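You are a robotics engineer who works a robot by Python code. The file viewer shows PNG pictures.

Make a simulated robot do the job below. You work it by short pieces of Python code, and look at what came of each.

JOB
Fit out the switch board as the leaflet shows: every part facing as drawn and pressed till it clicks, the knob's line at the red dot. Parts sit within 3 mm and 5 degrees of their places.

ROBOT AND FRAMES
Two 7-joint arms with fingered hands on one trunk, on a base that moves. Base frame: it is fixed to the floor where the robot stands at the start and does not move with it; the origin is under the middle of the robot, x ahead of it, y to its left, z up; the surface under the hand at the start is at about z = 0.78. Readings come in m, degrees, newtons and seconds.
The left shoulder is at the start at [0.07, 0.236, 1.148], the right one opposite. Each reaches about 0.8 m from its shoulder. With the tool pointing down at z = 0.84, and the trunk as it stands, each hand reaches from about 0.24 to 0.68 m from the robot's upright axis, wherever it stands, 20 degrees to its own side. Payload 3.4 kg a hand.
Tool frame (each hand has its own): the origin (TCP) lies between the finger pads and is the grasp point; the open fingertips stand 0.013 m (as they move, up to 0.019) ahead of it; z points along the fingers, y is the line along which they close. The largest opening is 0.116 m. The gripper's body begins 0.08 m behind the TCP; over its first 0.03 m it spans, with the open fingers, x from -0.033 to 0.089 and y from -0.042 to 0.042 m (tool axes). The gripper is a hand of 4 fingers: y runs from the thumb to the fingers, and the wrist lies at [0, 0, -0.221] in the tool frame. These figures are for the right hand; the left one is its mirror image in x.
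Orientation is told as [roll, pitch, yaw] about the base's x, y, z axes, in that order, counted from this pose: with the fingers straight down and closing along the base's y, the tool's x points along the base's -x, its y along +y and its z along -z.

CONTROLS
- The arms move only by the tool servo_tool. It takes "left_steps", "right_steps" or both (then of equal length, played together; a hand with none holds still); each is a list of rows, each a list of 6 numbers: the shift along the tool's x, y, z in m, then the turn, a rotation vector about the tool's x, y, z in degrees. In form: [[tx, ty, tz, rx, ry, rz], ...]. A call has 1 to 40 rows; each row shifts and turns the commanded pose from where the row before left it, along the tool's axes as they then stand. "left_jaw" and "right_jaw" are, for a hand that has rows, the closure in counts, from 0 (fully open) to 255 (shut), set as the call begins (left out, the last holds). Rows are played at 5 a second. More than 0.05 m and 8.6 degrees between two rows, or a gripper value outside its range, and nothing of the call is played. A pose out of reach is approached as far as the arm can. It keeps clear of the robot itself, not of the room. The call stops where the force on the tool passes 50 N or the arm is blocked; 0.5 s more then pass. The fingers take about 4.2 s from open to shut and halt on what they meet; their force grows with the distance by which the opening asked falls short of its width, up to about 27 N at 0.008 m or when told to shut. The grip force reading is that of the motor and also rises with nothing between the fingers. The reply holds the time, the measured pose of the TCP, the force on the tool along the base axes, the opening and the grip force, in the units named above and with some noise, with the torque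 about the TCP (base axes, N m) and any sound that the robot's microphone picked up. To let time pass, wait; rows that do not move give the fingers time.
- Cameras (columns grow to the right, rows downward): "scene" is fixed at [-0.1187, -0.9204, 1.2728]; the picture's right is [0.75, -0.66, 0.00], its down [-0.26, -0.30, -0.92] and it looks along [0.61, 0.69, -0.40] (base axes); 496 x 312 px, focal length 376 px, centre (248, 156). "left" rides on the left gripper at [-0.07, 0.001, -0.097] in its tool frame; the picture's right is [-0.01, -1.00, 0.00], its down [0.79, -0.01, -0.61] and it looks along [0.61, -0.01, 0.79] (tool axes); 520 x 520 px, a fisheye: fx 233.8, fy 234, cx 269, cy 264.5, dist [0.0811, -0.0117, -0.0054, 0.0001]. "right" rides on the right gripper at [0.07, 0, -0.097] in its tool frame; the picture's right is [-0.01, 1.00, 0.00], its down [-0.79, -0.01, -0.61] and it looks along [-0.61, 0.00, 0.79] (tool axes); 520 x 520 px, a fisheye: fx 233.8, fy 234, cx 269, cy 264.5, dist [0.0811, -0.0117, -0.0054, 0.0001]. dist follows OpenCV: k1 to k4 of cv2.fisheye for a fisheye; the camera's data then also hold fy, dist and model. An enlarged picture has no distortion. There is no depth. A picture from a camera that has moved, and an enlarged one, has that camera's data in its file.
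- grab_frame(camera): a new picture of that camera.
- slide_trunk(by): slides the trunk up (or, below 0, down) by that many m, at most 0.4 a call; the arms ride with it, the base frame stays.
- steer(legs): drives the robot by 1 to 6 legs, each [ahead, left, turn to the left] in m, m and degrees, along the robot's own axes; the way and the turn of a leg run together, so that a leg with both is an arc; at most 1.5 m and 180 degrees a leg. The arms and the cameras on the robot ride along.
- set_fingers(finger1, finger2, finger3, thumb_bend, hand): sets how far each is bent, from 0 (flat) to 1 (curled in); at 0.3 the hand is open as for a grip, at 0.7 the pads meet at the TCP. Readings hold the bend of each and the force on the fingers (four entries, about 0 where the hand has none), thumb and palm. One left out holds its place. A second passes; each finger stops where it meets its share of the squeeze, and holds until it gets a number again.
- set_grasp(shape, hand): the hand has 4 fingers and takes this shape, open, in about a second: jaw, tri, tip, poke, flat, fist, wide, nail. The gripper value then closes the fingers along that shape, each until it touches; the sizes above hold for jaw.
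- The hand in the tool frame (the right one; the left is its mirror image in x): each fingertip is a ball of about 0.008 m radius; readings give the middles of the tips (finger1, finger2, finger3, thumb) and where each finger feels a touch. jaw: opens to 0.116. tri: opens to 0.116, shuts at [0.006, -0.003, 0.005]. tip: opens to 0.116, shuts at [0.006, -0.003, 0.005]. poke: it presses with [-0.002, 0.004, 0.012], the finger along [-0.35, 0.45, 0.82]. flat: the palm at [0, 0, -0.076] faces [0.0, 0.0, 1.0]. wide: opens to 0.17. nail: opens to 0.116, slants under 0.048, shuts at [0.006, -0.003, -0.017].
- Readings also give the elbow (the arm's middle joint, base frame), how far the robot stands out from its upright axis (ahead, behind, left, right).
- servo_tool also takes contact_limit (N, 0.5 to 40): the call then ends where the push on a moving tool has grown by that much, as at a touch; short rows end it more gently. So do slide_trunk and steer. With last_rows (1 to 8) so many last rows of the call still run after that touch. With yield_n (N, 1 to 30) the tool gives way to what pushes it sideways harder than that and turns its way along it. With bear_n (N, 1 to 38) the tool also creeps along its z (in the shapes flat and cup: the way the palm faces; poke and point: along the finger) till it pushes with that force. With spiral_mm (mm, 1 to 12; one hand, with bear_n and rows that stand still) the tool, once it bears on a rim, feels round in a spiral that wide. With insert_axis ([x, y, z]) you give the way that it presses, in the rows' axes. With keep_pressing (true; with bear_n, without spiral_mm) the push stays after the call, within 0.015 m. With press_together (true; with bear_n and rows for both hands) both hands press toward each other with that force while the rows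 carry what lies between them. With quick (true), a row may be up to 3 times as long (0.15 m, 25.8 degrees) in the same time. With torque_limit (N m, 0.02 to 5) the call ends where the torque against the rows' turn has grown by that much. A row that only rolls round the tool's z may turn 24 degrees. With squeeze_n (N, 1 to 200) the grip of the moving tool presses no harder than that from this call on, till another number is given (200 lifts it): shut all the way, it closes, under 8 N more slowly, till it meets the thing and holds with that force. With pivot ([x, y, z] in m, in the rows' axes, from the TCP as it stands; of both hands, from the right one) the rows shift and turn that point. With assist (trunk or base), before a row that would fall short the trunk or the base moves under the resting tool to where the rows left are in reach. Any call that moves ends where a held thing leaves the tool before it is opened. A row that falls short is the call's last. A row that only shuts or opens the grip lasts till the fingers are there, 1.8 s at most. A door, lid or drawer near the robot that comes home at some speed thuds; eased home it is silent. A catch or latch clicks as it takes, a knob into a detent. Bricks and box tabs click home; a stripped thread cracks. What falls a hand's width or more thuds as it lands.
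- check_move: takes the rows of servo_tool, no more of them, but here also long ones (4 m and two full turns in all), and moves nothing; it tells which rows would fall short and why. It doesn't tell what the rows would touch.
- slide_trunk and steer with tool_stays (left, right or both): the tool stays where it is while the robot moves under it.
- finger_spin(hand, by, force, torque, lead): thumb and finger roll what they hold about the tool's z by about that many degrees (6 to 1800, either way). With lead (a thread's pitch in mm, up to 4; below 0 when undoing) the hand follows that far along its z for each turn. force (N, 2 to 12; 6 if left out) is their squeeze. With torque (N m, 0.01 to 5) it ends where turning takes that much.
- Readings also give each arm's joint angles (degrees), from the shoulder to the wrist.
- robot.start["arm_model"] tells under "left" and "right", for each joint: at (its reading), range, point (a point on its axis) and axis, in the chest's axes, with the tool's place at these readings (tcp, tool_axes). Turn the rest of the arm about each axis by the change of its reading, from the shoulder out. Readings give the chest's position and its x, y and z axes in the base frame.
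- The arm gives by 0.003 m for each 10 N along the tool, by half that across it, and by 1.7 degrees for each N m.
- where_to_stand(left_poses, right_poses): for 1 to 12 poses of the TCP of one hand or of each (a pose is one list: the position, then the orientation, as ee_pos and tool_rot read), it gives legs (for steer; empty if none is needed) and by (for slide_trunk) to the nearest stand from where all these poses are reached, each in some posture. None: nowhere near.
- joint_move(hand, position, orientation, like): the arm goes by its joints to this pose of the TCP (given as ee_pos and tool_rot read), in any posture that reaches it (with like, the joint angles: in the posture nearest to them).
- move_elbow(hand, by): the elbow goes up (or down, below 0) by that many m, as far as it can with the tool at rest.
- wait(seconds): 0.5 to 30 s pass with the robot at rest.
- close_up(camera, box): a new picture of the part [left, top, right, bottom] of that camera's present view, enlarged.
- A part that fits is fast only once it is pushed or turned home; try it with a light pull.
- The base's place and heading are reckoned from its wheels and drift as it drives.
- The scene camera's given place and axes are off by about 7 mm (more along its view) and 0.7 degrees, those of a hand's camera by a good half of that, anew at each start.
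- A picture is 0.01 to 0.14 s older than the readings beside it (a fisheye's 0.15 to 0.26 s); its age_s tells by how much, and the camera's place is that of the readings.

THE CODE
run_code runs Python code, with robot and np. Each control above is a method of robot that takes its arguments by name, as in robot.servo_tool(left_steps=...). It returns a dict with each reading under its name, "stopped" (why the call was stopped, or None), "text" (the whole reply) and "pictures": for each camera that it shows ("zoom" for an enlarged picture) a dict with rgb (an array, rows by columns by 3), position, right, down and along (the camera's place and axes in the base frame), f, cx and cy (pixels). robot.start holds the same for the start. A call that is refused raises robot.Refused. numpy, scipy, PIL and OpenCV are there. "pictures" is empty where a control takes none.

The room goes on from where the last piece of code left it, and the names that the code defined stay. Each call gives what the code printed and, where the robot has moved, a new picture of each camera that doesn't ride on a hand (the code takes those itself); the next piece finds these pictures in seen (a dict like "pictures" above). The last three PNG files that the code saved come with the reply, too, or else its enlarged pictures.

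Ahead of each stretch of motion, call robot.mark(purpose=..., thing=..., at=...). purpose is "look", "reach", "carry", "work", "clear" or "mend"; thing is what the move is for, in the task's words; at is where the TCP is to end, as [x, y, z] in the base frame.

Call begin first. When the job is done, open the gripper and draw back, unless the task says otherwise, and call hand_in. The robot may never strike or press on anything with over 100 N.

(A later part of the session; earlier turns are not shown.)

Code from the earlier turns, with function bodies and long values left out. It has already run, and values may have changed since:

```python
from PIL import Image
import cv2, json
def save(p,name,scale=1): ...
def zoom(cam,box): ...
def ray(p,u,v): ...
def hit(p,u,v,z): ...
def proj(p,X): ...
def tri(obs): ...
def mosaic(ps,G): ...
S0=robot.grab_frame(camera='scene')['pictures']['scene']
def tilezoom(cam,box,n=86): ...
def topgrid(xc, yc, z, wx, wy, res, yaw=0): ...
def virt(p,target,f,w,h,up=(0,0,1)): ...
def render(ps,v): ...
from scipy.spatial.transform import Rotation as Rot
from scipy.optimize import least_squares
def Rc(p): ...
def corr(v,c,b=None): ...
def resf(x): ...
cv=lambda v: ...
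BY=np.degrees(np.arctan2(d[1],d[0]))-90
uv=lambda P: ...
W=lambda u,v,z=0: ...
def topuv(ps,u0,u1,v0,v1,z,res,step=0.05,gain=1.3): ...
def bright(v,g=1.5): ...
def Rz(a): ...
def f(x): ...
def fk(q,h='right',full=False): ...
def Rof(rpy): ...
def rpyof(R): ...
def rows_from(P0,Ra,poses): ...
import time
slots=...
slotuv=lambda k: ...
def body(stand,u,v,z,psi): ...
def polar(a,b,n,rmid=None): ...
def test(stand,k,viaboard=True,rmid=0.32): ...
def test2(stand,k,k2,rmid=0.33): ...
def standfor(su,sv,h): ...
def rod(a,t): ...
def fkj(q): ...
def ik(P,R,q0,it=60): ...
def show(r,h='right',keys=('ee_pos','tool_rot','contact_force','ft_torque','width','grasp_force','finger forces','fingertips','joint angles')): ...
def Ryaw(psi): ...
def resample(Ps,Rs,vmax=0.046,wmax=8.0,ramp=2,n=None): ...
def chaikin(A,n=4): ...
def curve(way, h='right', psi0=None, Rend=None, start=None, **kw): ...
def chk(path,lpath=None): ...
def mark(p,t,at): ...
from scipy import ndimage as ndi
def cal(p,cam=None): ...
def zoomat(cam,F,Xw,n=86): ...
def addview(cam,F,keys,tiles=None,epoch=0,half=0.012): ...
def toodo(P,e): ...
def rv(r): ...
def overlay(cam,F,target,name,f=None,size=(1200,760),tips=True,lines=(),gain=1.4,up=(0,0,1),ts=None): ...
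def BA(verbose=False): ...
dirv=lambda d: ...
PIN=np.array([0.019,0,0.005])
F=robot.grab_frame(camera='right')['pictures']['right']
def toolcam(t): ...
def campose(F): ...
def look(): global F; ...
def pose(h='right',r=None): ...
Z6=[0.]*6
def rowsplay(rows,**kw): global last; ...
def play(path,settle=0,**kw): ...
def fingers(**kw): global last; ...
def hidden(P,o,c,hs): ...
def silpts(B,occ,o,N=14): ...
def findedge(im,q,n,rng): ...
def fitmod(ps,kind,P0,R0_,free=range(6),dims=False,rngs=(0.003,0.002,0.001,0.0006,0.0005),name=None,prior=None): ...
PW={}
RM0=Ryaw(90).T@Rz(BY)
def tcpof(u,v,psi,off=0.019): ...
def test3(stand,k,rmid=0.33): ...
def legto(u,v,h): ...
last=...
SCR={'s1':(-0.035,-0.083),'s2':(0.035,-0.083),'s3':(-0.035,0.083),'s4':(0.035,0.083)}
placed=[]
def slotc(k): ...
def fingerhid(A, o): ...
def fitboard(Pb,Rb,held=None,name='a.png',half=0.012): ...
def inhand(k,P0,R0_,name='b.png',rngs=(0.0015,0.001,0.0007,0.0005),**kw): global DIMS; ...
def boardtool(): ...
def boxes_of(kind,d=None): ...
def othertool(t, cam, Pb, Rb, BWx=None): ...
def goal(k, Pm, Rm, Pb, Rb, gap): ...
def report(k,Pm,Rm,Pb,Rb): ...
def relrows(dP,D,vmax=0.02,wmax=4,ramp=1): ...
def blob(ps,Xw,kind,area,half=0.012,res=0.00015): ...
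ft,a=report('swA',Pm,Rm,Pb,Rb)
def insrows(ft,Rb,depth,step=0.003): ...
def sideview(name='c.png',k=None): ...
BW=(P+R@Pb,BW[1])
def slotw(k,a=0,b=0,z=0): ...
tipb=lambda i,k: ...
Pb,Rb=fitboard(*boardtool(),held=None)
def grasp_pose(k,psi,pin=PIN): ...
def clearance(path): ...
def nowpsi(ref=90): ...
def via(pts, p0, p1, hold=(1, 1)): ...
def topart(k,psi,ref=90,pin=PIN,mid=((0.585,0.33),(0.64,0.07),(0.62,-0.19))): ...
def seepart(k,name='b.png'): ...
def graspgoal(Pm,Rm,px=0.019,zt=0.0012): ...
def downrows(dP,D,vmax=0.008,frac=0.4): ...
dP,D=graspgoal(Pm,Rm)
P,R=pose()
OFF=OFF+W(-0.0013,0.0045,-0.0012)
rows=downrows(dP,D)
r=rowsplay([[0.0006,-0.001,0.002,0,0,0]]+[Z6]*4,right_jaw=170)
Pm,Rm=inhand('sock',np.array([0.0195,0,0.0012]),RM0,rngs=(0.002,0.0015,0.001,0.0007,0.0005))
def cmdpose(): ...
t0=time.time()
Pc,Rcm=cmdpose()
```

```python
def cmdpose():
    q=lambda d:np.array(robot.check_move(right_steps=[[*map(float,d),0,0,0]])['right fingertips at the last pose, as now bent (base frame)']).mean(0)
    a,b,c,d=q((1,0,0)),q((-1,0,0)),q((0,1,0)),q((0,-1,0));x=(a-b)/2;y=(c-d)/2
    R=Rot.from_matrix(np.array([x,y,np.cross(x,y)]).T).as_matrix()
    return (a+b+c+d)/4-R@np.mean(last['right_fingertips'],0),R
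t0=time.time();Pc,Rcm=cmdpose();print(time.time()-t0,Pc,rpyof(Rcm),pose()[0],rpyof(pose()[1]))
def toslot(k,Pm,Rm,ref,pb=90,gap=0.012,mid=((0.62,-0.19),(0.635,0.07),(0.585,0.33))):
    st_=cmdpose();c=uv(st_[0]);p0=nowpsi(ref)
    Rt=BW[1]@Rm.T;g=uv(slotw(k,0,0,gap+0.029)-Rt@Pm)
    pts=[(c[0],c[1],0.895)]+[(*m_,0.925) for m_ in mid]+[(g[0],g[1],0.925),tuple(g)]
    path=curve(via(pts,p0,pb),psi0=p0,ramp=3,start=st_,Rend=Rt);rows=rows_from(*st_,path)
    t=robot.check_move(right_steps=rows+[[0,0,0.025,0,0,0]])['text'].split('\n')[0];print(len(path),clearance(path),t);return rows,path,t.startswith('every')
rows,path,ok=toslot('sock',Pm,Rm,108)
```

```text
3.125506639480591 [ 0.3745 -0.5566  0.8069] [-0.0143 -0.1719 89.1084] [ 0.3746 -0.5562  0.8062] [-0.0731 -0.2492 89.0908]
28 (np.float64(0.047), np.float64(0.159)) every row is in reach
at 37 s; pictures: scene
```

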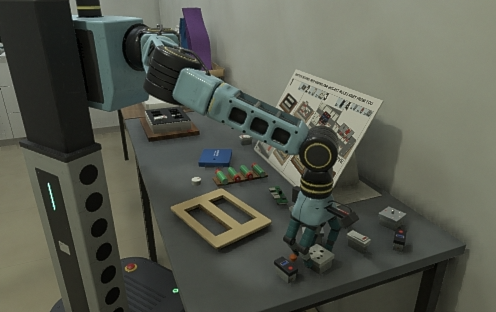

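```python
mark('carry','socket',path[-1][0]-[0,0,0.022])
r=rowsplay(rows+[Z6]*2,right_jaw=177);show(r)
def measure(k):
    global Pm,Rm,Pb,Rb,ft,ang
    Pm,Rm=inhand(k,Pm,Rm,rngs=(0.002,0.0015,0.001,0.0007,0.0005));Pb,Rb=fitboard(*boardtool(),held=(k,Pm,Rm));ft,ang=report(k,Pm,Rm,Pb,Rb)
    P,R=pose();print('reading less camera pose (u,v,z)',np.round(uv(np.array(last['right_ee_pos'])-P)*1e3,1),'seen less camera pose',np.round(uv(BW[0]-P-R@Pb)*1e3,1))
measure('sock');sideview(k='sock')
```

```text
t 43.7 stopped: None
  ee_pos [0.5685, 0.4072, 0.8759]
  tool_rot [-0.1, -0.4, 70.9]
  contact_force [0.1, 0.2, -0.3]
  ft_torque [0.02, -0.02, -0.03]
  width 0.0366
  grasp_force 3.7
  finger forces [4.9, 0.0, 0.0, 0.1, 4.8, 0.0]
  fingertips [[0.0192, 0.0283, 0.0047], [-0.0187, 0.0198, 0.0035], [-0.0193, -0.0208, 0.0024], [0.0193, -0.0281, 0.0046]]
  joint angles [76.4, -13.7, -85.1, 69.7, -105.6, 92.5, 117.3]
 * left_mean force [0.03, -0.09, -0.09]
 * right_mean force [0.01, 0.11, -0.54]
 * right_touch [[0.0183, 0.0234, 0.0051], None, None, [0.0195, -0.0215, 0.0049]]
 * right joints allow a turn about the tool's z of [60.0, -290.0]
fit n 118 med 0.035 mm, inl 0.97 
in hand [18.71  0.49 -1.21] [-0.16  1.01  0.29] foot [19.22  0.57 27.79]
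board screws [] edges 84 shift [-0.11 -0.04  0.67] [ 0.04 -0.13 -0.1 ] by edges [-0.11 -0.04  0.67]
foot from slot (u,v,z) mm [-2.03  0.84 10.12] lean/turn [-0.83 -0.06  0.29]
reading less camera pose (u,v,z) [ 1.6 -1.3  0.4] seen less camera pose [-0.  -0.1  0.7]
at 44 s; pictures: scene, b.png, a.png, c.png
```

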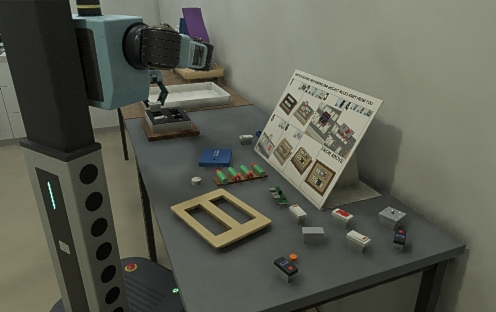

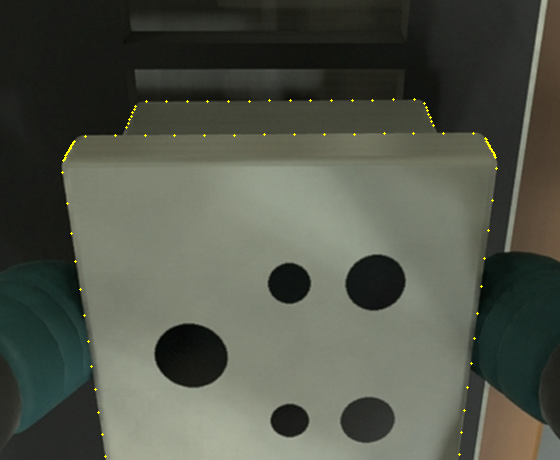

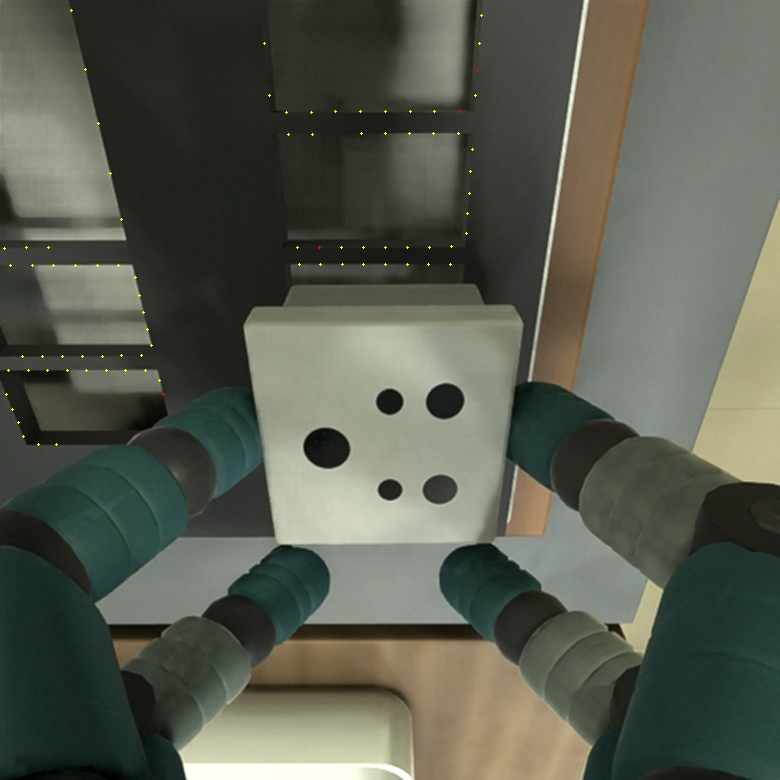

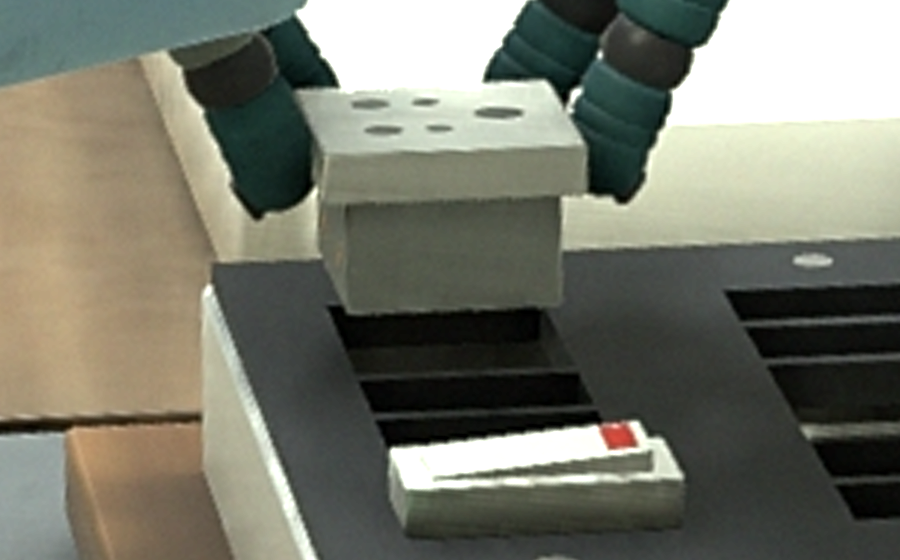

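```python
def lineup(k,gap,gain=1.0):
    dP,D=goal(k,Pm,Rm,Pb,Rb,gap);dP=dP+(1-gain)*(Rb@np.array([ft[0],ft[1],0]))
    r=rowsplay(downrows(dP,D,0.006,0.6)+[Z6]*2);print('t',r['time_s'],r['stopped'],r['right_contact_force']);measure(k)
lineup('sock',0.003)
```

```text
t 44.8 None [0.7, -0.9, -0.4]
fit n 118 med 0.034 mm, inl 0.97 
in hand [18.71  0.46 -1.14] [-0.2   0.93  0.27] foot [19.18  0.56 27.85]
board screws [] edges 53 shift [0.31 0.67 0.67] [-0.12  1.44  0.28] by edges [0.31 0.67 0.67]
foot from slot (u,v,z) mm [-0.32  1.51  5.83] lean/turn [1.75 0.1  0.19]
reading less camera pose (u,v,z) [ 2.4 -1.4 -0.9] seen less camera pose [0.7 0.3 0.7]
at 45 s; pictures: scene, b.png, a.png
```

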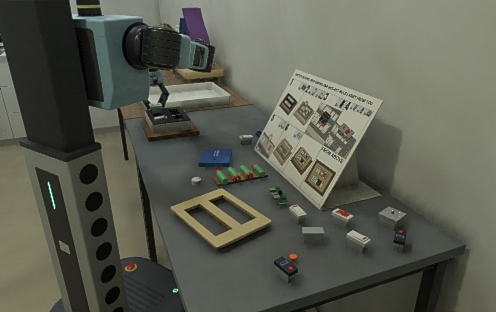

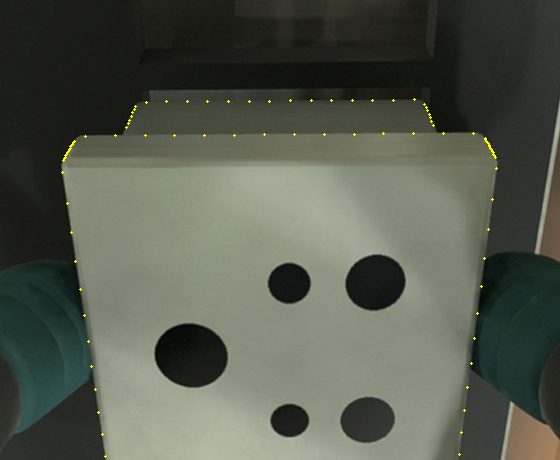

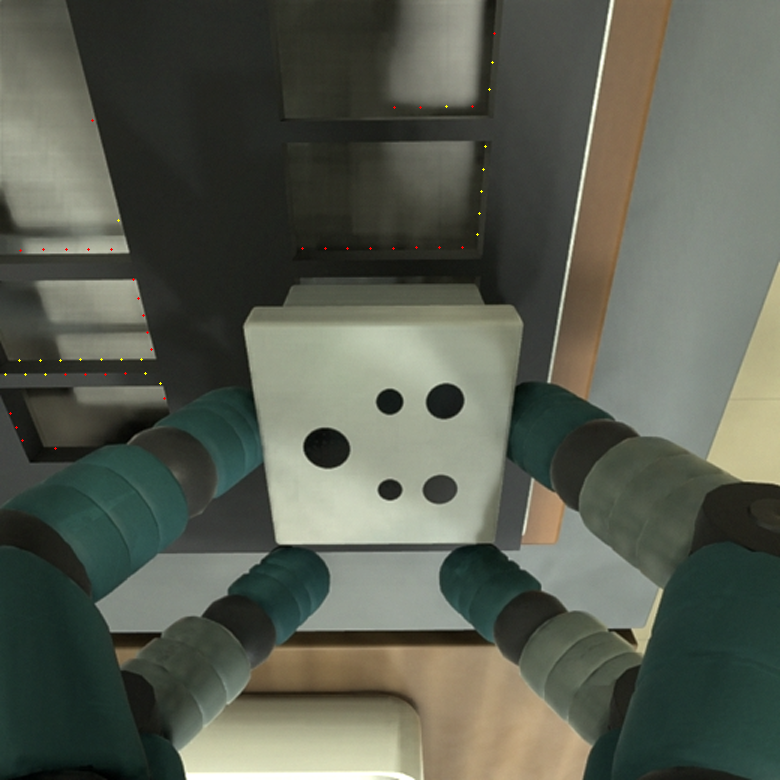

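```python
def fitboard(Pb,Rb,held=None,name='a.png',half=0.012,skip=()):
    Fc=toolcam(F);o=Fc['position'];sc=[]
    def hid(Ab,Pb,Rb,own=None):
        A=Pb+Ab@Rb.T;h=fingerhid(A,o)
        if held is not None:
            for c,hs,_ in boxes_of(held[0])[0]: h|=hidden((A-held[1])@held[2],(o-held[1])@held[2],c+[0,0,.001],hs+0.0015)
        for k in list(placed)+list(skip):
            ex=0.0114*(k in('sock','dim'));ob=(o-Pb)@Rb
            hh=hidden(Ab,ob,slotc(k)+[0,0,0.0045],np.array([0.023,0.0116+ex,0.005+0.015*(k in skip)]))
            if k.startswith('sw'): hh|=hidden(Ab,ob,slotc(k)+[0.005,0,0.011],np.array([0.013,0.0085,0.002]))
            h|=hh if own is None else hh&(own!=k)
        return h
    for k,(a,b) in SCR.items():
        Ab=np.array([a,b,0.0003]);Xt=Pb+Rb@Ab;q=proj(Fc,Xt)
        if hid(Ab[None],Pb,Rb)[0] or np.hypot(*(q-[269,264]))>250: continue
        x=np.clip(q[0]-43,0,434);y=np.clip(q[1]-43,0,434);tz=toolcam(zoom('right',[x,y,x+86,y+86]))
        T=Rz(BY)@Rb.T;w=dict(tz);w['position']=T@(tz['position']-Pb)
        for kk in('right','down','along'): w[kk]=T@tz[kk]
        Pw,_=blob([w],Rz(BY)@Ab,'bright',38,half=half)
        if Pw is not None: d=T.T@Pw+Pb-o;sc.append((k,Ab,d/np.linalg.norm(d)))
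    E=[];Tn=[];Wt=[];own=[]
    def add(p,t,w,k=''): E.append(p);Tn.append(t);Wt.append(w);own.append(k)
    ob=(o-Pb)@Rb
    for k in slots:
        c=slotc(k);ha,hb=0.0188,0.0097+0.011375*(k in('sock','dim'))
        if k in placed:
            A,N,ok=silpts(boxes_of(k)[0][:1],[],ob-c-[0,0,0.009],N=8)
            for a,n in zip(A[ok],N[ok]):
                if k.startswith('sw') and a[2]>-0.002 and abs(a[1])>0.0105 and a[0]>-0.003: continue
                p=a+c+[0,0,0.009];t_=np.cross(n,p-ob);add(p,t_/np.linalg.norm(t_),0.4,k)
        elif k not in skip:
            for s in(-1,1):
                for f_ in np.linspace(-.85,.85,8): add(c+[f_*ha,s*hb,0],[1,0,0],1)
                for f_ in np.linspace(-.75,.75,5): add(c+[s*ha,f_*hb,0],[0,1,0],1)
    for s in(-1,1):
        for f_ in np.linspace(-.95,.95,30):
            if s*ob[1]<0.096: add([f_*0.0705,s*0.096,0],[1,0,0],0.4)
            add([s*0.0705,f_*0.096,0],[0,1,0],0.4)
    E=np.array(E);Tn=np.array(Tn,float);Wt=np.array(Wt);own=np.array(own)
    tz=toolcam(zoom('right',[130,85,410,365]));im=(np.log(tz['rgb'].astype(np.float32)+12)*70);x=np.zeros(6);M=None
    def qn(P,R):
        q=proj(tz,P+E@R.T);tg=proj(tz,P+(E+Tn*1e-4)@R.T)-q;n=np.stack([-tg[:,1],tg[:,0]],1);return q,n/np.linalg.norm(n,axis=1)[:,None]
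    gr=im.mean(2);gx=ndi.gaussian_filter(gr,1.1,order=(0,1));gy=ndi.gaussian_filter(gr,1.1,order=(1,0));q,n=qn(Pb,Rb);vis=~hid(E,Pb,Rb)&(q>12).all(1)&(q<508).all(1)
    gsp=np.stack(np.meshgrid(np.arange(-.005,.0051,.0004),np.arange(-.005,.0051,.0004),np.arange(-.003,.0031,.0006)),-1).reshape(-1,3)
    Q=proj(tz,(Pb+E[vis]@Rb.T)[None]+gsp[:,None]);co=[Q[...,1]-.5,Q[...,0]-.5]
    scs=np.minimum(np.abs(ndi.map_coordinates(gx,co,order=1)*n[vis,0]+ndi.map_coordinates(gy,co,order=1)*n[vis,1]),12)**0.7
    x[:3]=gsp[scs.sum(1).argmax()]
    def f(x):
        P=Pb+x[:3];R=rv(x[3:])@Rb;r=[]
        for k,Ab,d in sc: r.append(np.cross(P+R@Ab-o,d)/0.00008)
        r.append((((proj(tz,P+E@R.T)-M[0])*M[1]).sum(1))[M[2]]/0.5);r=np.concatenate(r)
        r=np.sign(r)*np.sqrt(np.log1p(r*r))*np.r_[np.full(3*len(sc),1.5),Wt[M[2]]]
        return np.r_[r,x/[.02,.02,.003,.002,.002,.02]]
    for rg in (3.5,3,2.5):
        P=Pb+x[:3];R=rv(x[3:])@Rb;q,n=qn(P,R);e,ok=findedge(im,q,n,rg);M=(e,n,ok&~hid(E,P,R,own));x=least_squares(f,x,x_scale=0.001).x
    P=Pb+x[:3];R=rv(x[3:])@Rb;out=cv2.resize((tz['rgb']*1.4).clip(0,255).astype(np.uint8),None,fx=1.3,fy=1.3,interpolation=cv2.INTER_CUBIC);good=0
    for a,b in zip(proj(tz,P+E@R.T)[M[2]],M[0][M[2]]): g=np.linalg.norm(a-b)<0.8;good+=g;cv2.circle(out,(int(a[0]*1.3),int(a[1]*1.3)),1,(255,255,0) if g else (255,0,0),-1)
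    Image.fromarray(out).save(name)
    print('board screws',[(k,round(float(np.linalg.norm(np.cross(P+R@Ab-o,d)))*1e3,2)) for k,Ab,d in sc],'edges',good,'/',M[2].sum(),'shift',np.round(x[:3]*1e3,2),np.round(np.degrees(x[3:]),2))
    return P,R
measure('sock');sideview(k='sock')
```

```text
fit n 118 med 0.031 mm, inl 0.98 
in hand [18.71  0.46 -1.14] [-0.19  0.94  0.27] foot [19.18  0.56 27.85]
board screws [] edges 130 / 149 shift [-1.61  1.69 -0.29] [-0.01 -0.01 -0.01]
foot from slot (u,v,z) mm [ 0.96 -0.08  3.7 ] lean/turn [ 0.29  0.2  -0.11]
reading less camera pose (u,v,z) [ 2.4 -1.4 -0.9] seen less camera pose [ 1.7 -1.6 -0.3]
at 45 s; pictures: b.png, a.png, c.png
```

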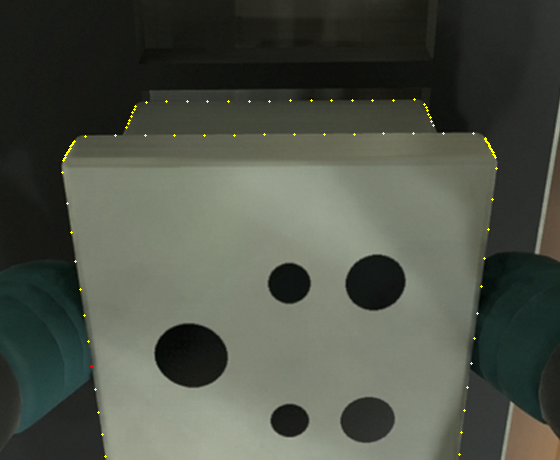

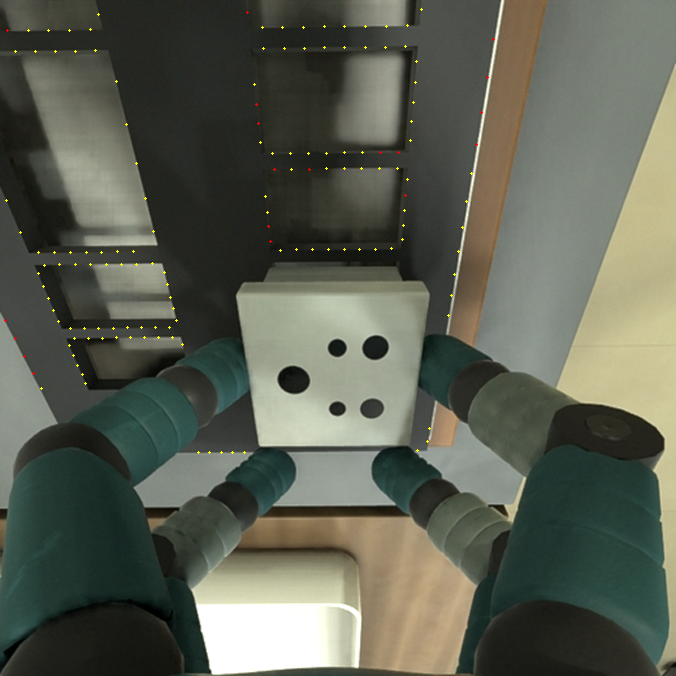

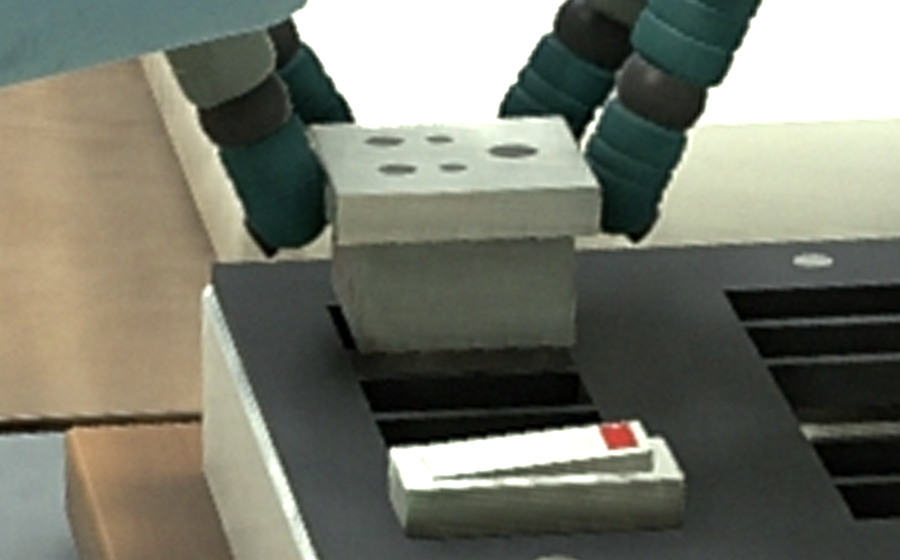

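```python
def insert(k,depth=0.0105,gain=0.7,lim=6):
    r=rowsplay(insrows(ft*[gain,gain,1],Rb,depth),contact_limit=lim);show(r,keys=('ee_pos','contact_force','finger forces'));measure(k);sideview(k=k)
def show(r,h='right',keys=('ee_pos','tool_rot','contact_force','width','finger forces','fingertips','joint angles')):
    print('t',r['time_s'],'stopped:',(r['stopped'] or '')[:75],'| heard:',r.get('heard'));print(' ','; '.join('%s %s'%(k,r.get(h+'_'+k)) for k in keys))
    for k in r:
        if k not in robot.start and not any(s in k for s in('mean force','joints allow','stopped','heard','_touch')): print(' *',k,r[k])
insert('sock')
```

```text
t 46.7 stopped:  | heard: None
  ee_pos [0.5705, 0.4071, 0.8556]; contact_force [0.6, -0.6, -0.1]; finger forces [4.8, 0.0, 0.0, 0.1, 4.9, 0.0]
fit n 97 med 0.028 mm, inl 0.97 
in hand [18.69  0.45 -1.06] [-0.13  0.95  0.25] foot [19.17  0.51 27.93]
board screws [] edges 121 / 139 shift [-0.16 -1.15  2.52] [-0.01 -0.02 -0.06]
foot from slot (u,v,z) mm [-0.21 -0.07 -9.56] lean/turn [ 0.26  0.06 -0.11]
reading less camera pose (u,v,z) [0.3 0.5 1.3] seen less camera pose [-1.1 -0.2  2.5]
at 47 s; pictures: scene, b.png, a.png, c.png
```

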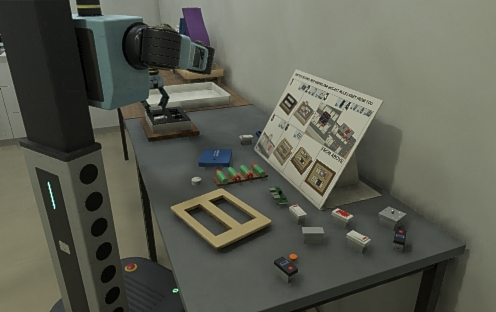

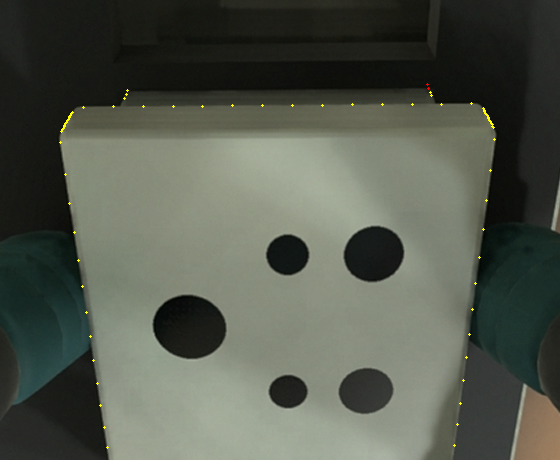

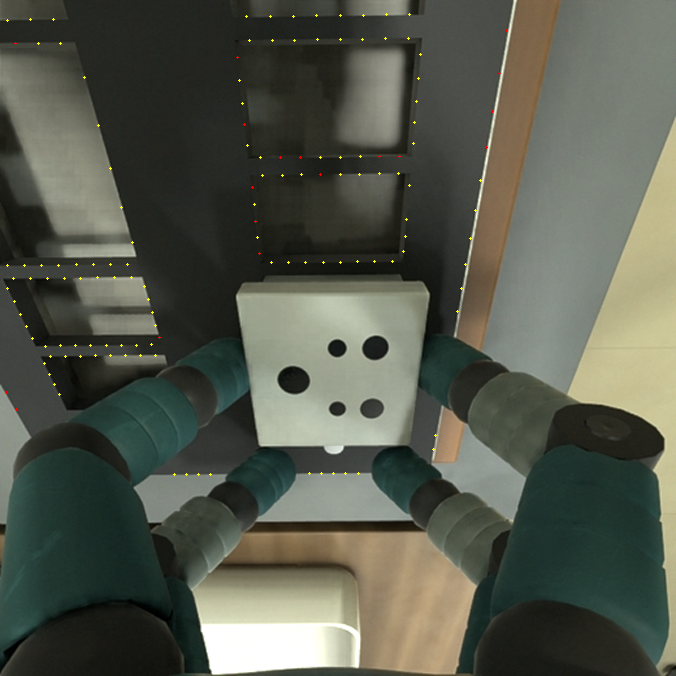

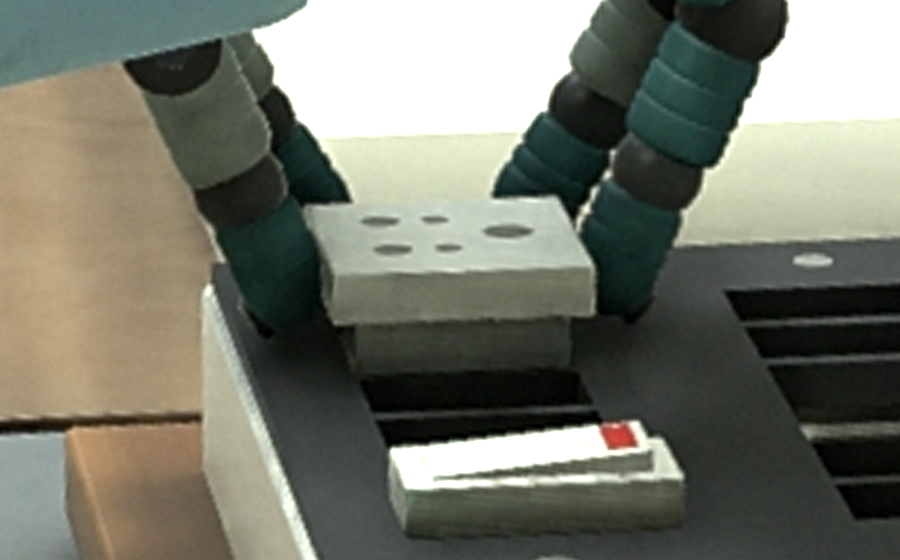

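```python
def release(k,thing,shift=0.,jaw=131):
    up=0.018-Pm[2];P,R=pose();mark('clear',thing,P+[0,0,up])
    r=rowsplay([Z6]*3+[[0,0,-up*.25,0,0,0],[0,0,-up*.45,0,0,0],[0,shift,-up*.3,0,0,0]],right_jaw=jaw);show(r,keys=('ee_pos','contact_force','width'))
release('sock','socket')
mark('work','socket',pose()[0]-[0,0,0.013])
r=fingers(finger1=0.67,thumb_bend=0.67);show(r)
Pb,Rb=fitboard(*boardtool(),skip=['sock']);print(tipb(0,'sock'),tipb(3,'sock'));sideview(k='sock')
```

```text
t 49.2 stopped:  | heard: None
  ee_pos [0.5709, 0.4052, 0.875]; contact_force [0.3, -0.4, 0.2]; width 0.0572
t 50.2 stopped:  | heard: None
  ee_pos [0.5709, 0.4057, 0.8754]; tool_rot [0.1, -1.2, 70.4]; contact_force [-0.4, 0.4, -0.4]; width 0.013; finger forces [0.1, 0.0, 0.1, 0.0, 0.0, 0.0]; fingertips [[0.0191, 0.0153, 0.0049], [-0.0192, 0.0358, 0.0046], [-0.0189, -0.0364, 0.0046], [0.0193, -0.0132, 0.0047]]; joint angles [76.3, -12.5, -85.2, 71.3, -105.9, 91.7, 118.1]
board screws [] edges 150 / 169 shift [-0.83 -0.06 -0.28] [ 0.07 -0.05 -0.04]
[-14.6  -0.8  32. ] [13.9 -0.9 32.2]
at 50 s; pictures: scene, a.png, c.png
```

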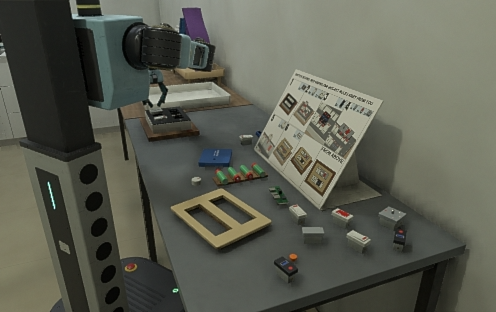

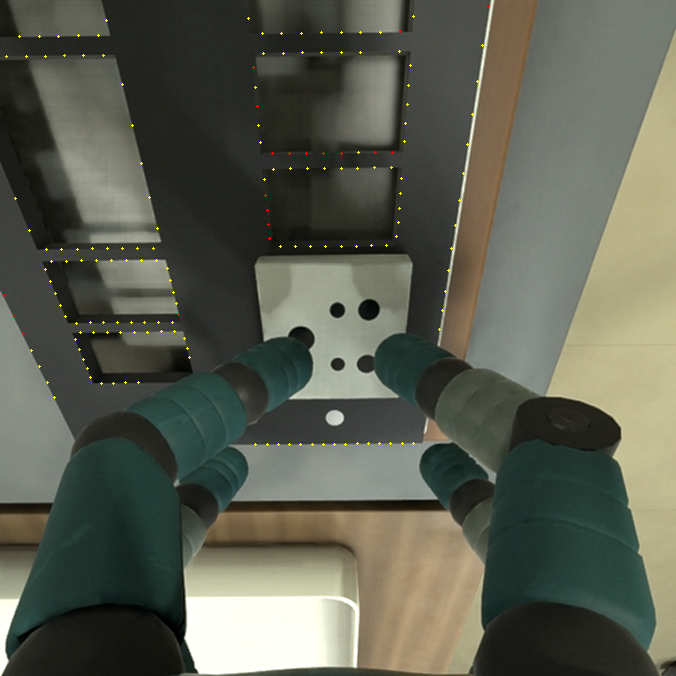

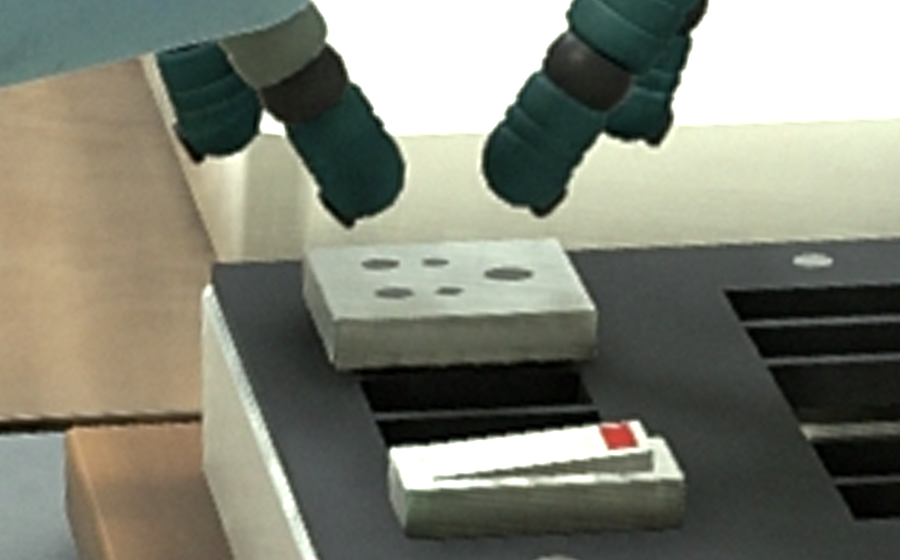

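```python
def press(k,thing,i=(0,3),top=0.009,lim=22,aim=0.):
    t=np.mean([tipb(j,k) for j in i],0)/1e3;d=t[2]-0.0105-top;P,R=pose();mark('work',thing,P-[0,0,d])
    n=int(np.ceil(d/0.004));lat=np.array([aim-t[0],-t[1],0])*0.7
    rows=[list(Rb@(lat*(j==0)-np.array([0,0,d/n])))+[0,0,0] for j in range(n)]+[list(-Rb[:,2]*0.002)+[0,0,0]]*5
    r=rowsplay(rows,contact_limit=lim);show(r,keys=('ee_pos','contact_force','finger forces'));sideview(k=k);return r
r=press('sock','socket')
```

```text
t 52.8 stopped: stopped in row 9 (right hand): the force on the tool changed by as much as  | heard: snap
  ee_pos [0.5694, 0.4061, 0.8626]; contact_force [0.2, -0.5, 5.0]; finger forces [1.8, 0.0, 0.1, 0.1, 2.6, 0.0]
at 53 s; pictures: scene, c.png
```

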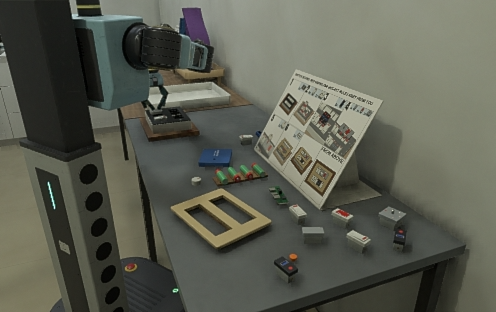

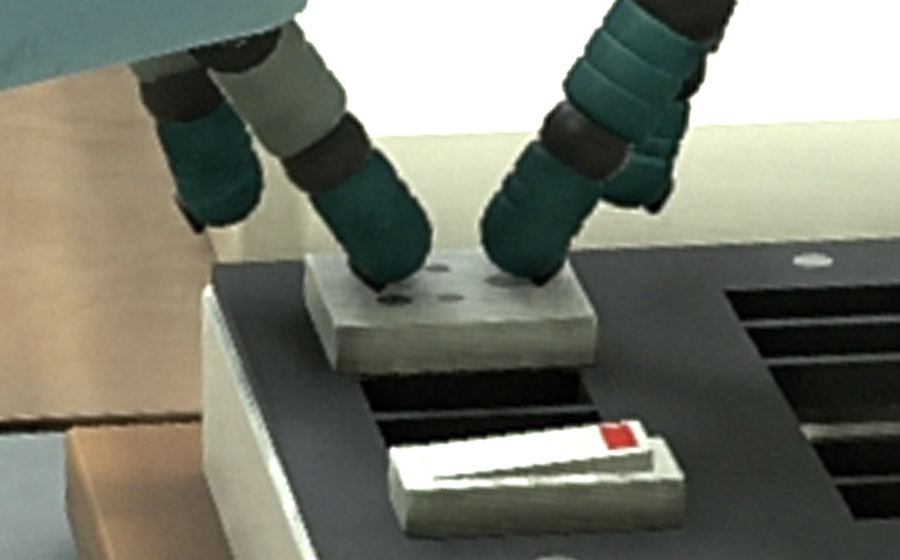

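```python
placed.append('sock')
def pose(h='right',r=None):
    r=r or last;P,R=np.array(r[h+'_ee_pos']),Rof(r[h+'_tool_rot'])
    if h=='right': P2,R=campose(F);P=(P+P2)/2
    return P,R
def topart(k,psi,ref=90,pin=PIN,mid=((0.585,0.33),(0.64,0.07),(0.62,-0.19)),zh=0.836):
    g=uv(grasp_pose(k,psi,pin)[0]);st_=cmdpose();c=uv(st_[0]);p0=nowpsi(ref)
    pts=[(c[0],c[1],0.905)]+[(*m_,0.92) for m_ in mid]+[(g[0],g[1],0.89),(g[0],g[1],zh)]
    path=curve(via(pts,p0,psi),psi0=p0,ramp=3,start=st_);rows=rows_from(*st_,path)
    t=robot.check_move(right_steps=rows+[[0,0,0.03,0,0,0]])['text'].split('\n')[0];cl=clearance(path);print(len(path),cl,t);return rows,path,t.startswith('every') and min(cl)>0.02
OFF=W(0.003,0.0022,-0.0005)
rows,path,ok=topart('swB',181.5)
if ok:
    mark('reach','switch',grasp_pose('swB',181.5)[0]);r=rowsplay(rows+[Z6]*2,right_jaw=131,squeeze_n=12);show(r)
    Pm,Rm=seepart('swB');save(F,'a.png',1.3)
```

```text
25 (np.float64(0.031), np.float64(0.138)) every row is in reach
t 59.4 stopped:  | heard: None
  ee_pos [0.4474, -0.4362, 0.8374]; tool_rot [0.1, 0.1, 161.5]; contact_force [-0.9, -0.1, -0.8]; width 0.057; finger forces [0.0, 0.0, 0.1, 0.0, 0.0, 0.0]; fingertips [[0.0187, 0.0367, 0.0044], [-0.0192, 0.0358, 0.0046], [-0.019, -0.037, 0.0041], [0.018, -0.0361, 0.005]]; joint angles [66.9, 143.0, -106.1, 105.2, -77.8, 56.8, -99.8]
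fit n 116 med 0.027 mm, inl 0.97 
in hand [21.56 -0.89 29.88] [-0.05 -0.19  0.39] foot [21.46 -0.87 58.88]
seen less expected (u,v,z) mm [1.4 1.  1. ] [0.   0.   0.82]
at 59 s; pictures: scene, b.png, a.png
```

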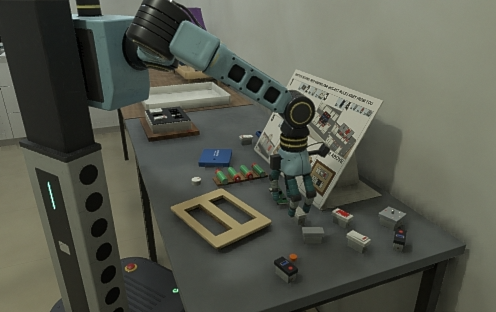

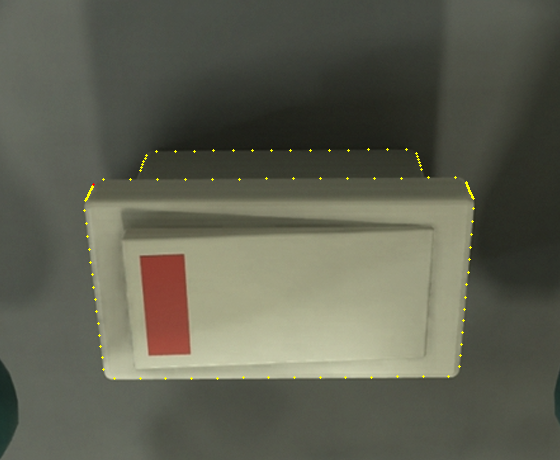

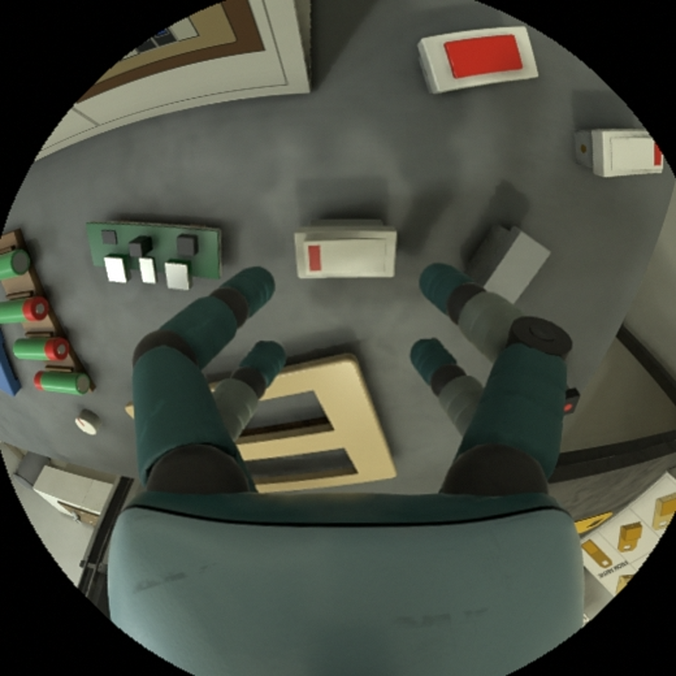

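```python
def godown(k,thing,zt=0.0005):
    global Pm,Rm
    dP,D=graspgoal(Pm,Rm,zt=zt);P,R=pose();mark('reach',thing,P+R@dP)
    r=rowsplay(downrows(dP,D,0.010)+[Z6]*2);show(r,keys=('ee_pos','contact_force','finger forces'))
    Pm,Rm=seepart(k);return abs(Pm[0]-0.019)<0.0028 and abs(Pm[1])<0.0022 and -0.002<Pm[2]<0.0024
if godown('swB','switch'):
    r=fingers(finger1=0.562+Pm[1]*-6.9,thumb_bend=0.558+Pm[1]*6.9);show(r)
    Pm,Rm=inhand('swB',Pm,Rm,rngs=(0.004,0.002,0.001,0.0007,0.0005))
```

```text
t 60.6 stopped:  | heard: None
  ee_pos [0.4508, -0.4389, 0.8055]; contact_force [-0.2, 0.5, 0.5]; finger forces [0.1, 0.1, 0.1, 0.0, 0.0, 0.1]
fit n 120 med 0.027 mm, inl 0.96 
in hand [17.55  0.26 -0.23] [ 0.01 -0.14  0.37] foot [17.48  0.26 28.77]
seen less expected (u,v,z) mm [ 1.3 -0.4 -0.8] [-0.   0.   0.8]
t 62.0 stopped:  | heard: None
  ee_pos [0.4509, -0.4389, 0.8057]; tool_rot [0.1, 0.1, 161.5]; contact_force [0.7, 0.3, 0.1]; width 0.0423; finger forces [3.3, 0.1, 0.0, 0.1, 3.5, 0.1]; fingertips [[0.019, 0.0287, 0.0046], [-0.0192, 0.0358, 0.0046], [-0.019, -0.037, 0.0041], [0.0182, -0.029, 0.0053]]; joint angles [68.4, 139.0, -111.2, 102.5, -79.1, 52.5, -99.0]
fit n 120 med 0.029 mm, inl 0.95 
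in hand [18.19 -0.04 -1.69] [1.58 0.   1.28] foot [18.2  -0.84 27.3 ]
at 62 s; pictures: scene, b.png
```

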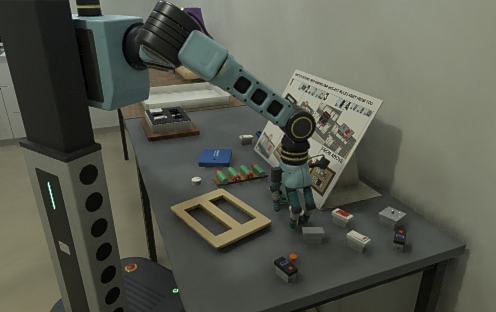

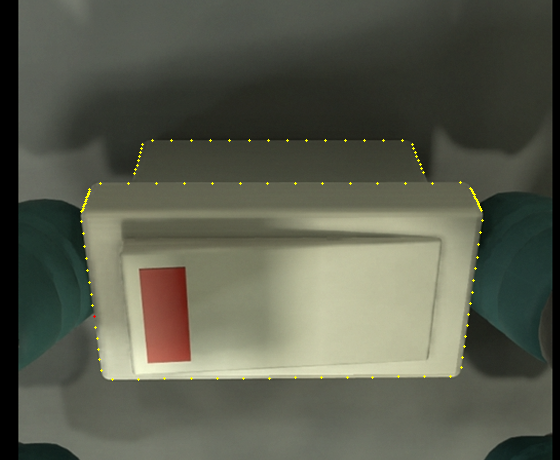

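```python
rows,path,ok=toslot('swB',Pm,Rm,181,gap=0.009,mid=((0.60,-0.15),(0.635,0.07),(0.595,0.33)))
if ok:
    mark('carry','switch',path[-1][0]-[0,0,0.02]);r=rowsplay(rows+[Z6]*3);show(r);measure('swB');sideview(k='swB')
```

```text
25 (np.float64(0.04), np.float64(0.148)) right hand would fall short: row 5 (row 5: joint 2 at its end (1 is at the shoulder); short by 0.031 m and 3.0 degrees; another posture of the arm reaches the last pose; with assist the robot looks for a place from which the rows are in reach)
at 62 s; pictures: scene
```

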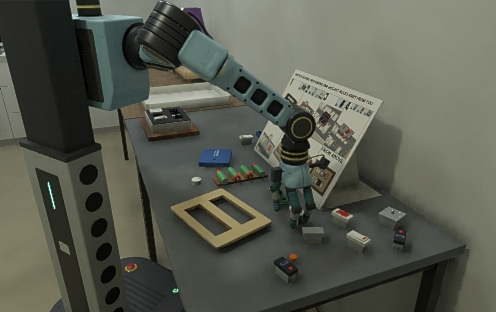

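```python
def clearance(path,held=0.012):
    pts=np.array([(.03,.045,.013),(-.03,.045,.013),(.03,-.045,.013),(-.03,-.045,.013),(.033,.068,-.04),(-.033,.068,-.04),(.033,-.068,-.04),(-.033,-.068,-.04),(.092,.018,-.08),(.092,-.018,-.08),(.019+held,.02,.032),(.019+held,-.02,.032)])
    A=np.array([uv(P+R@q) for P,R in path for q in pts]);a=np.array([0.660,0.782]);b=np.array([0.808,1.043]);d=b-a
    t=(((A[:,[0,2]]-a)@d)/(d@d)).clip(0,1);e=np.linalg.norm(A[:,[0,2]]-a-t[:,None]*d,axis=1);dv=np.maximum(0,np.maximum(-0.245-A[:,1],A[:,1]-0.195))
    return round(float(np.hypot(e,dv).min()),3),round(float(0.862-A[:,0].max()),3)
def toslot(k,Pm,Rm,ref,pb=90,gap=0.009,mid=((0.62,-0.19,0.9),(0.635,0.07,0.925),(0.585,0.33,0.925)),z0=0.87,st_=None):
    st_=st_ or cmdpose();c=uv(st_[0]);p0=nowpsi(ref)
    Rt=BW[1]@Rm.T;g=uv(slotw(k,0,0,gap+0.029)-Rt@Pm)
    pts=[(c[0],c[1],z0)]+list(mid)+[(g[0],g[1],0.925),tuple(g)]
    path=curve(via(pts,p0,pb),psi0=p0,ramp=3,start=st_,Rend=Rt);rows=rows_from(*st_,path)
    t=robot.check_move(right_steps=rows+[[0,0,0.025,0,0,0]])['text'].split('\n')[0];cl=clearance(path);print(len(path),cl,t[:170]);return rows,path,t.startswith('every') and min(cl)>0.02
rows,path,ok=toslot('swB',Pm,Rm,181,mid=((0.615,-0.19,0.89),(0.635,0.07,0.925),(0.595,0.33,0.925)),z0=0.86)
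if ok:
    mark('carry','switch',path[-1][0]-[0,0,0.02]);r=rowsplay(rows+[Z6]*3);show(r);measure('swB');sideview(k='swB')
```

```text
24 (0.045, 0.143) every row is in reach
t 68.2 stopped:  | heard: None
  ee_pos [0.6301, 0.373, 0.8761]; tool_rot [1.6, 0.1, 71.6]; contact_force [-0.8, 0.0, -0.4]; width 0.0423; finger forces [3.4, 0.0, 0.0, 0.0, 3.4, 0.0]; fingertips [[0.019, 0.0287, 0.0046], [-0.0192, 0.0358, 0.0046], [-0.019, -0.037, 0.0041], [0.0175, -0.0289, 0.0047]]; joint angles [75.2, -5.7, -81.3, 69.1, -106.0, 93.4, 107.3]
fit n 120 med 0.025 mm, inl 1.00 
in hand [17.8   0.32 -1.19] [ 0.67 -0.19  0.17] foot [17.7  -0.02 27.8 ]
board screws [('s4', 0.05)] edges 147 / 180 shift [ 0.92 -0.05 -0.38] [-0.08  0.06 -0.02]
foot from slot (u,v,z) mm [-1.85  2.59  9.38] lean/turn [0.16 0.8  1.16]
reading less camera pose (u,v,z) [ 0.7 -0.8  0.6] seen less camera pose [-0.1  0.9 -0.4]
at 68 s; pictures: scene, b.png, a.png, c.png
```

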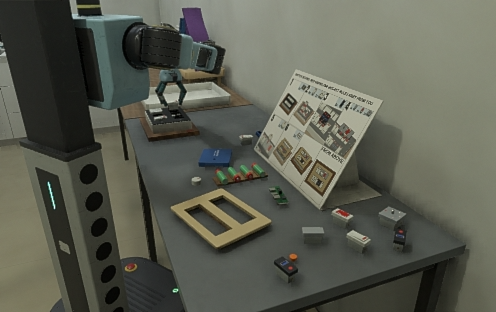

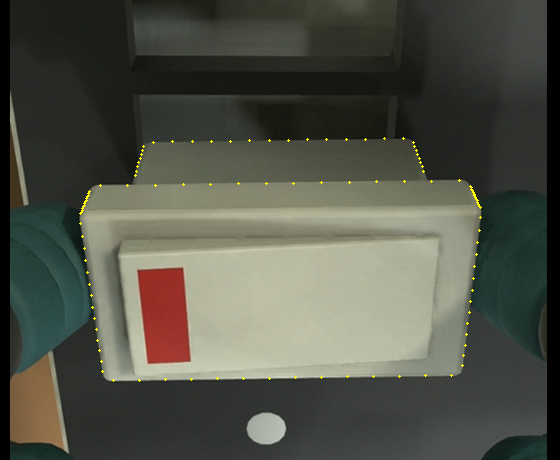

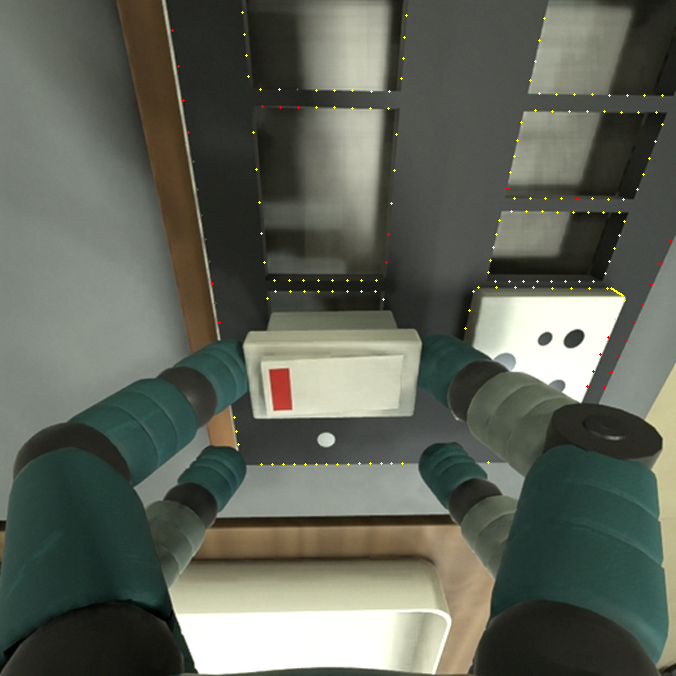

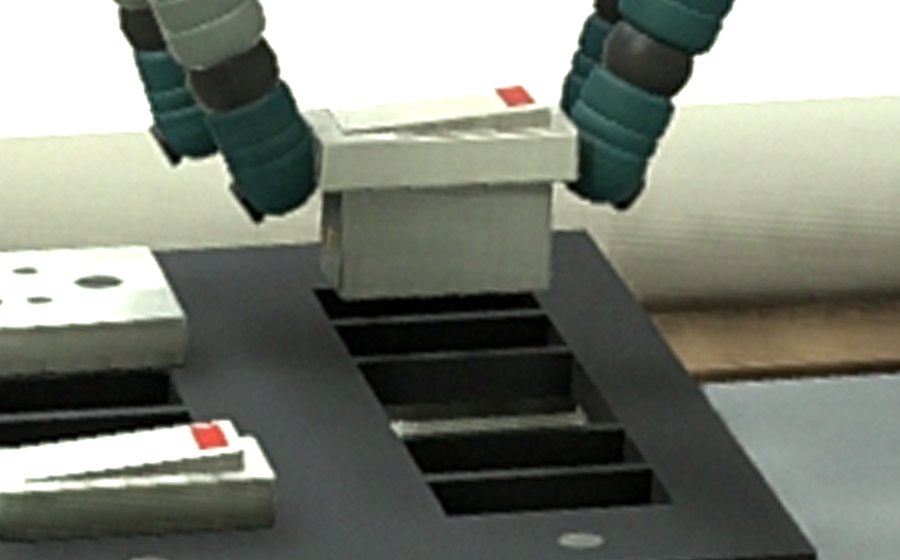

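```python
def lineup(k,gap,gain=0.85):
    dP,D=goal(k,Pm,Rm,Pb,Rb,gap);dP=dP+(1-gain)*(Rb@np.array([ft[0],ft[1],0]))
    r=rowsplay(downrows(dP,D,0.006,0.6)+[Z6]*3);print('t',r['time_s'],r['stopped'],r['right_contact_force']);measure(k)
lineup('swB',0.0035)
if np.abs(ft[:2]).max()<0.0012: insert('swB',0.0115)
```

```text
t 69.5 None [0.2, 0.2, -0.4]
fit n 120 med 0.027 mm, inl 0.95 
in hand [17.78  0.32 -1.21] [ 0.66 -0.11  0.18] foot [17.73 -0.02 27.79]
board screws [('s4', 0.08)] edges 145 / 167 shift [-0.15 -1.09 -0.17] [-0.04  0.07 -0.06]
foot from slot (u,v,z) mm [-1.12 -1.6   3.86] lean/turn [-0.21  0.4   0.04]
reading less camera pose (u,v,z) [ 0.4 -0.2  0.5] seen less camera pose [-1.1 -0.2 -0.2]
at 70 s; pictures: scene, b.png, a.png
```

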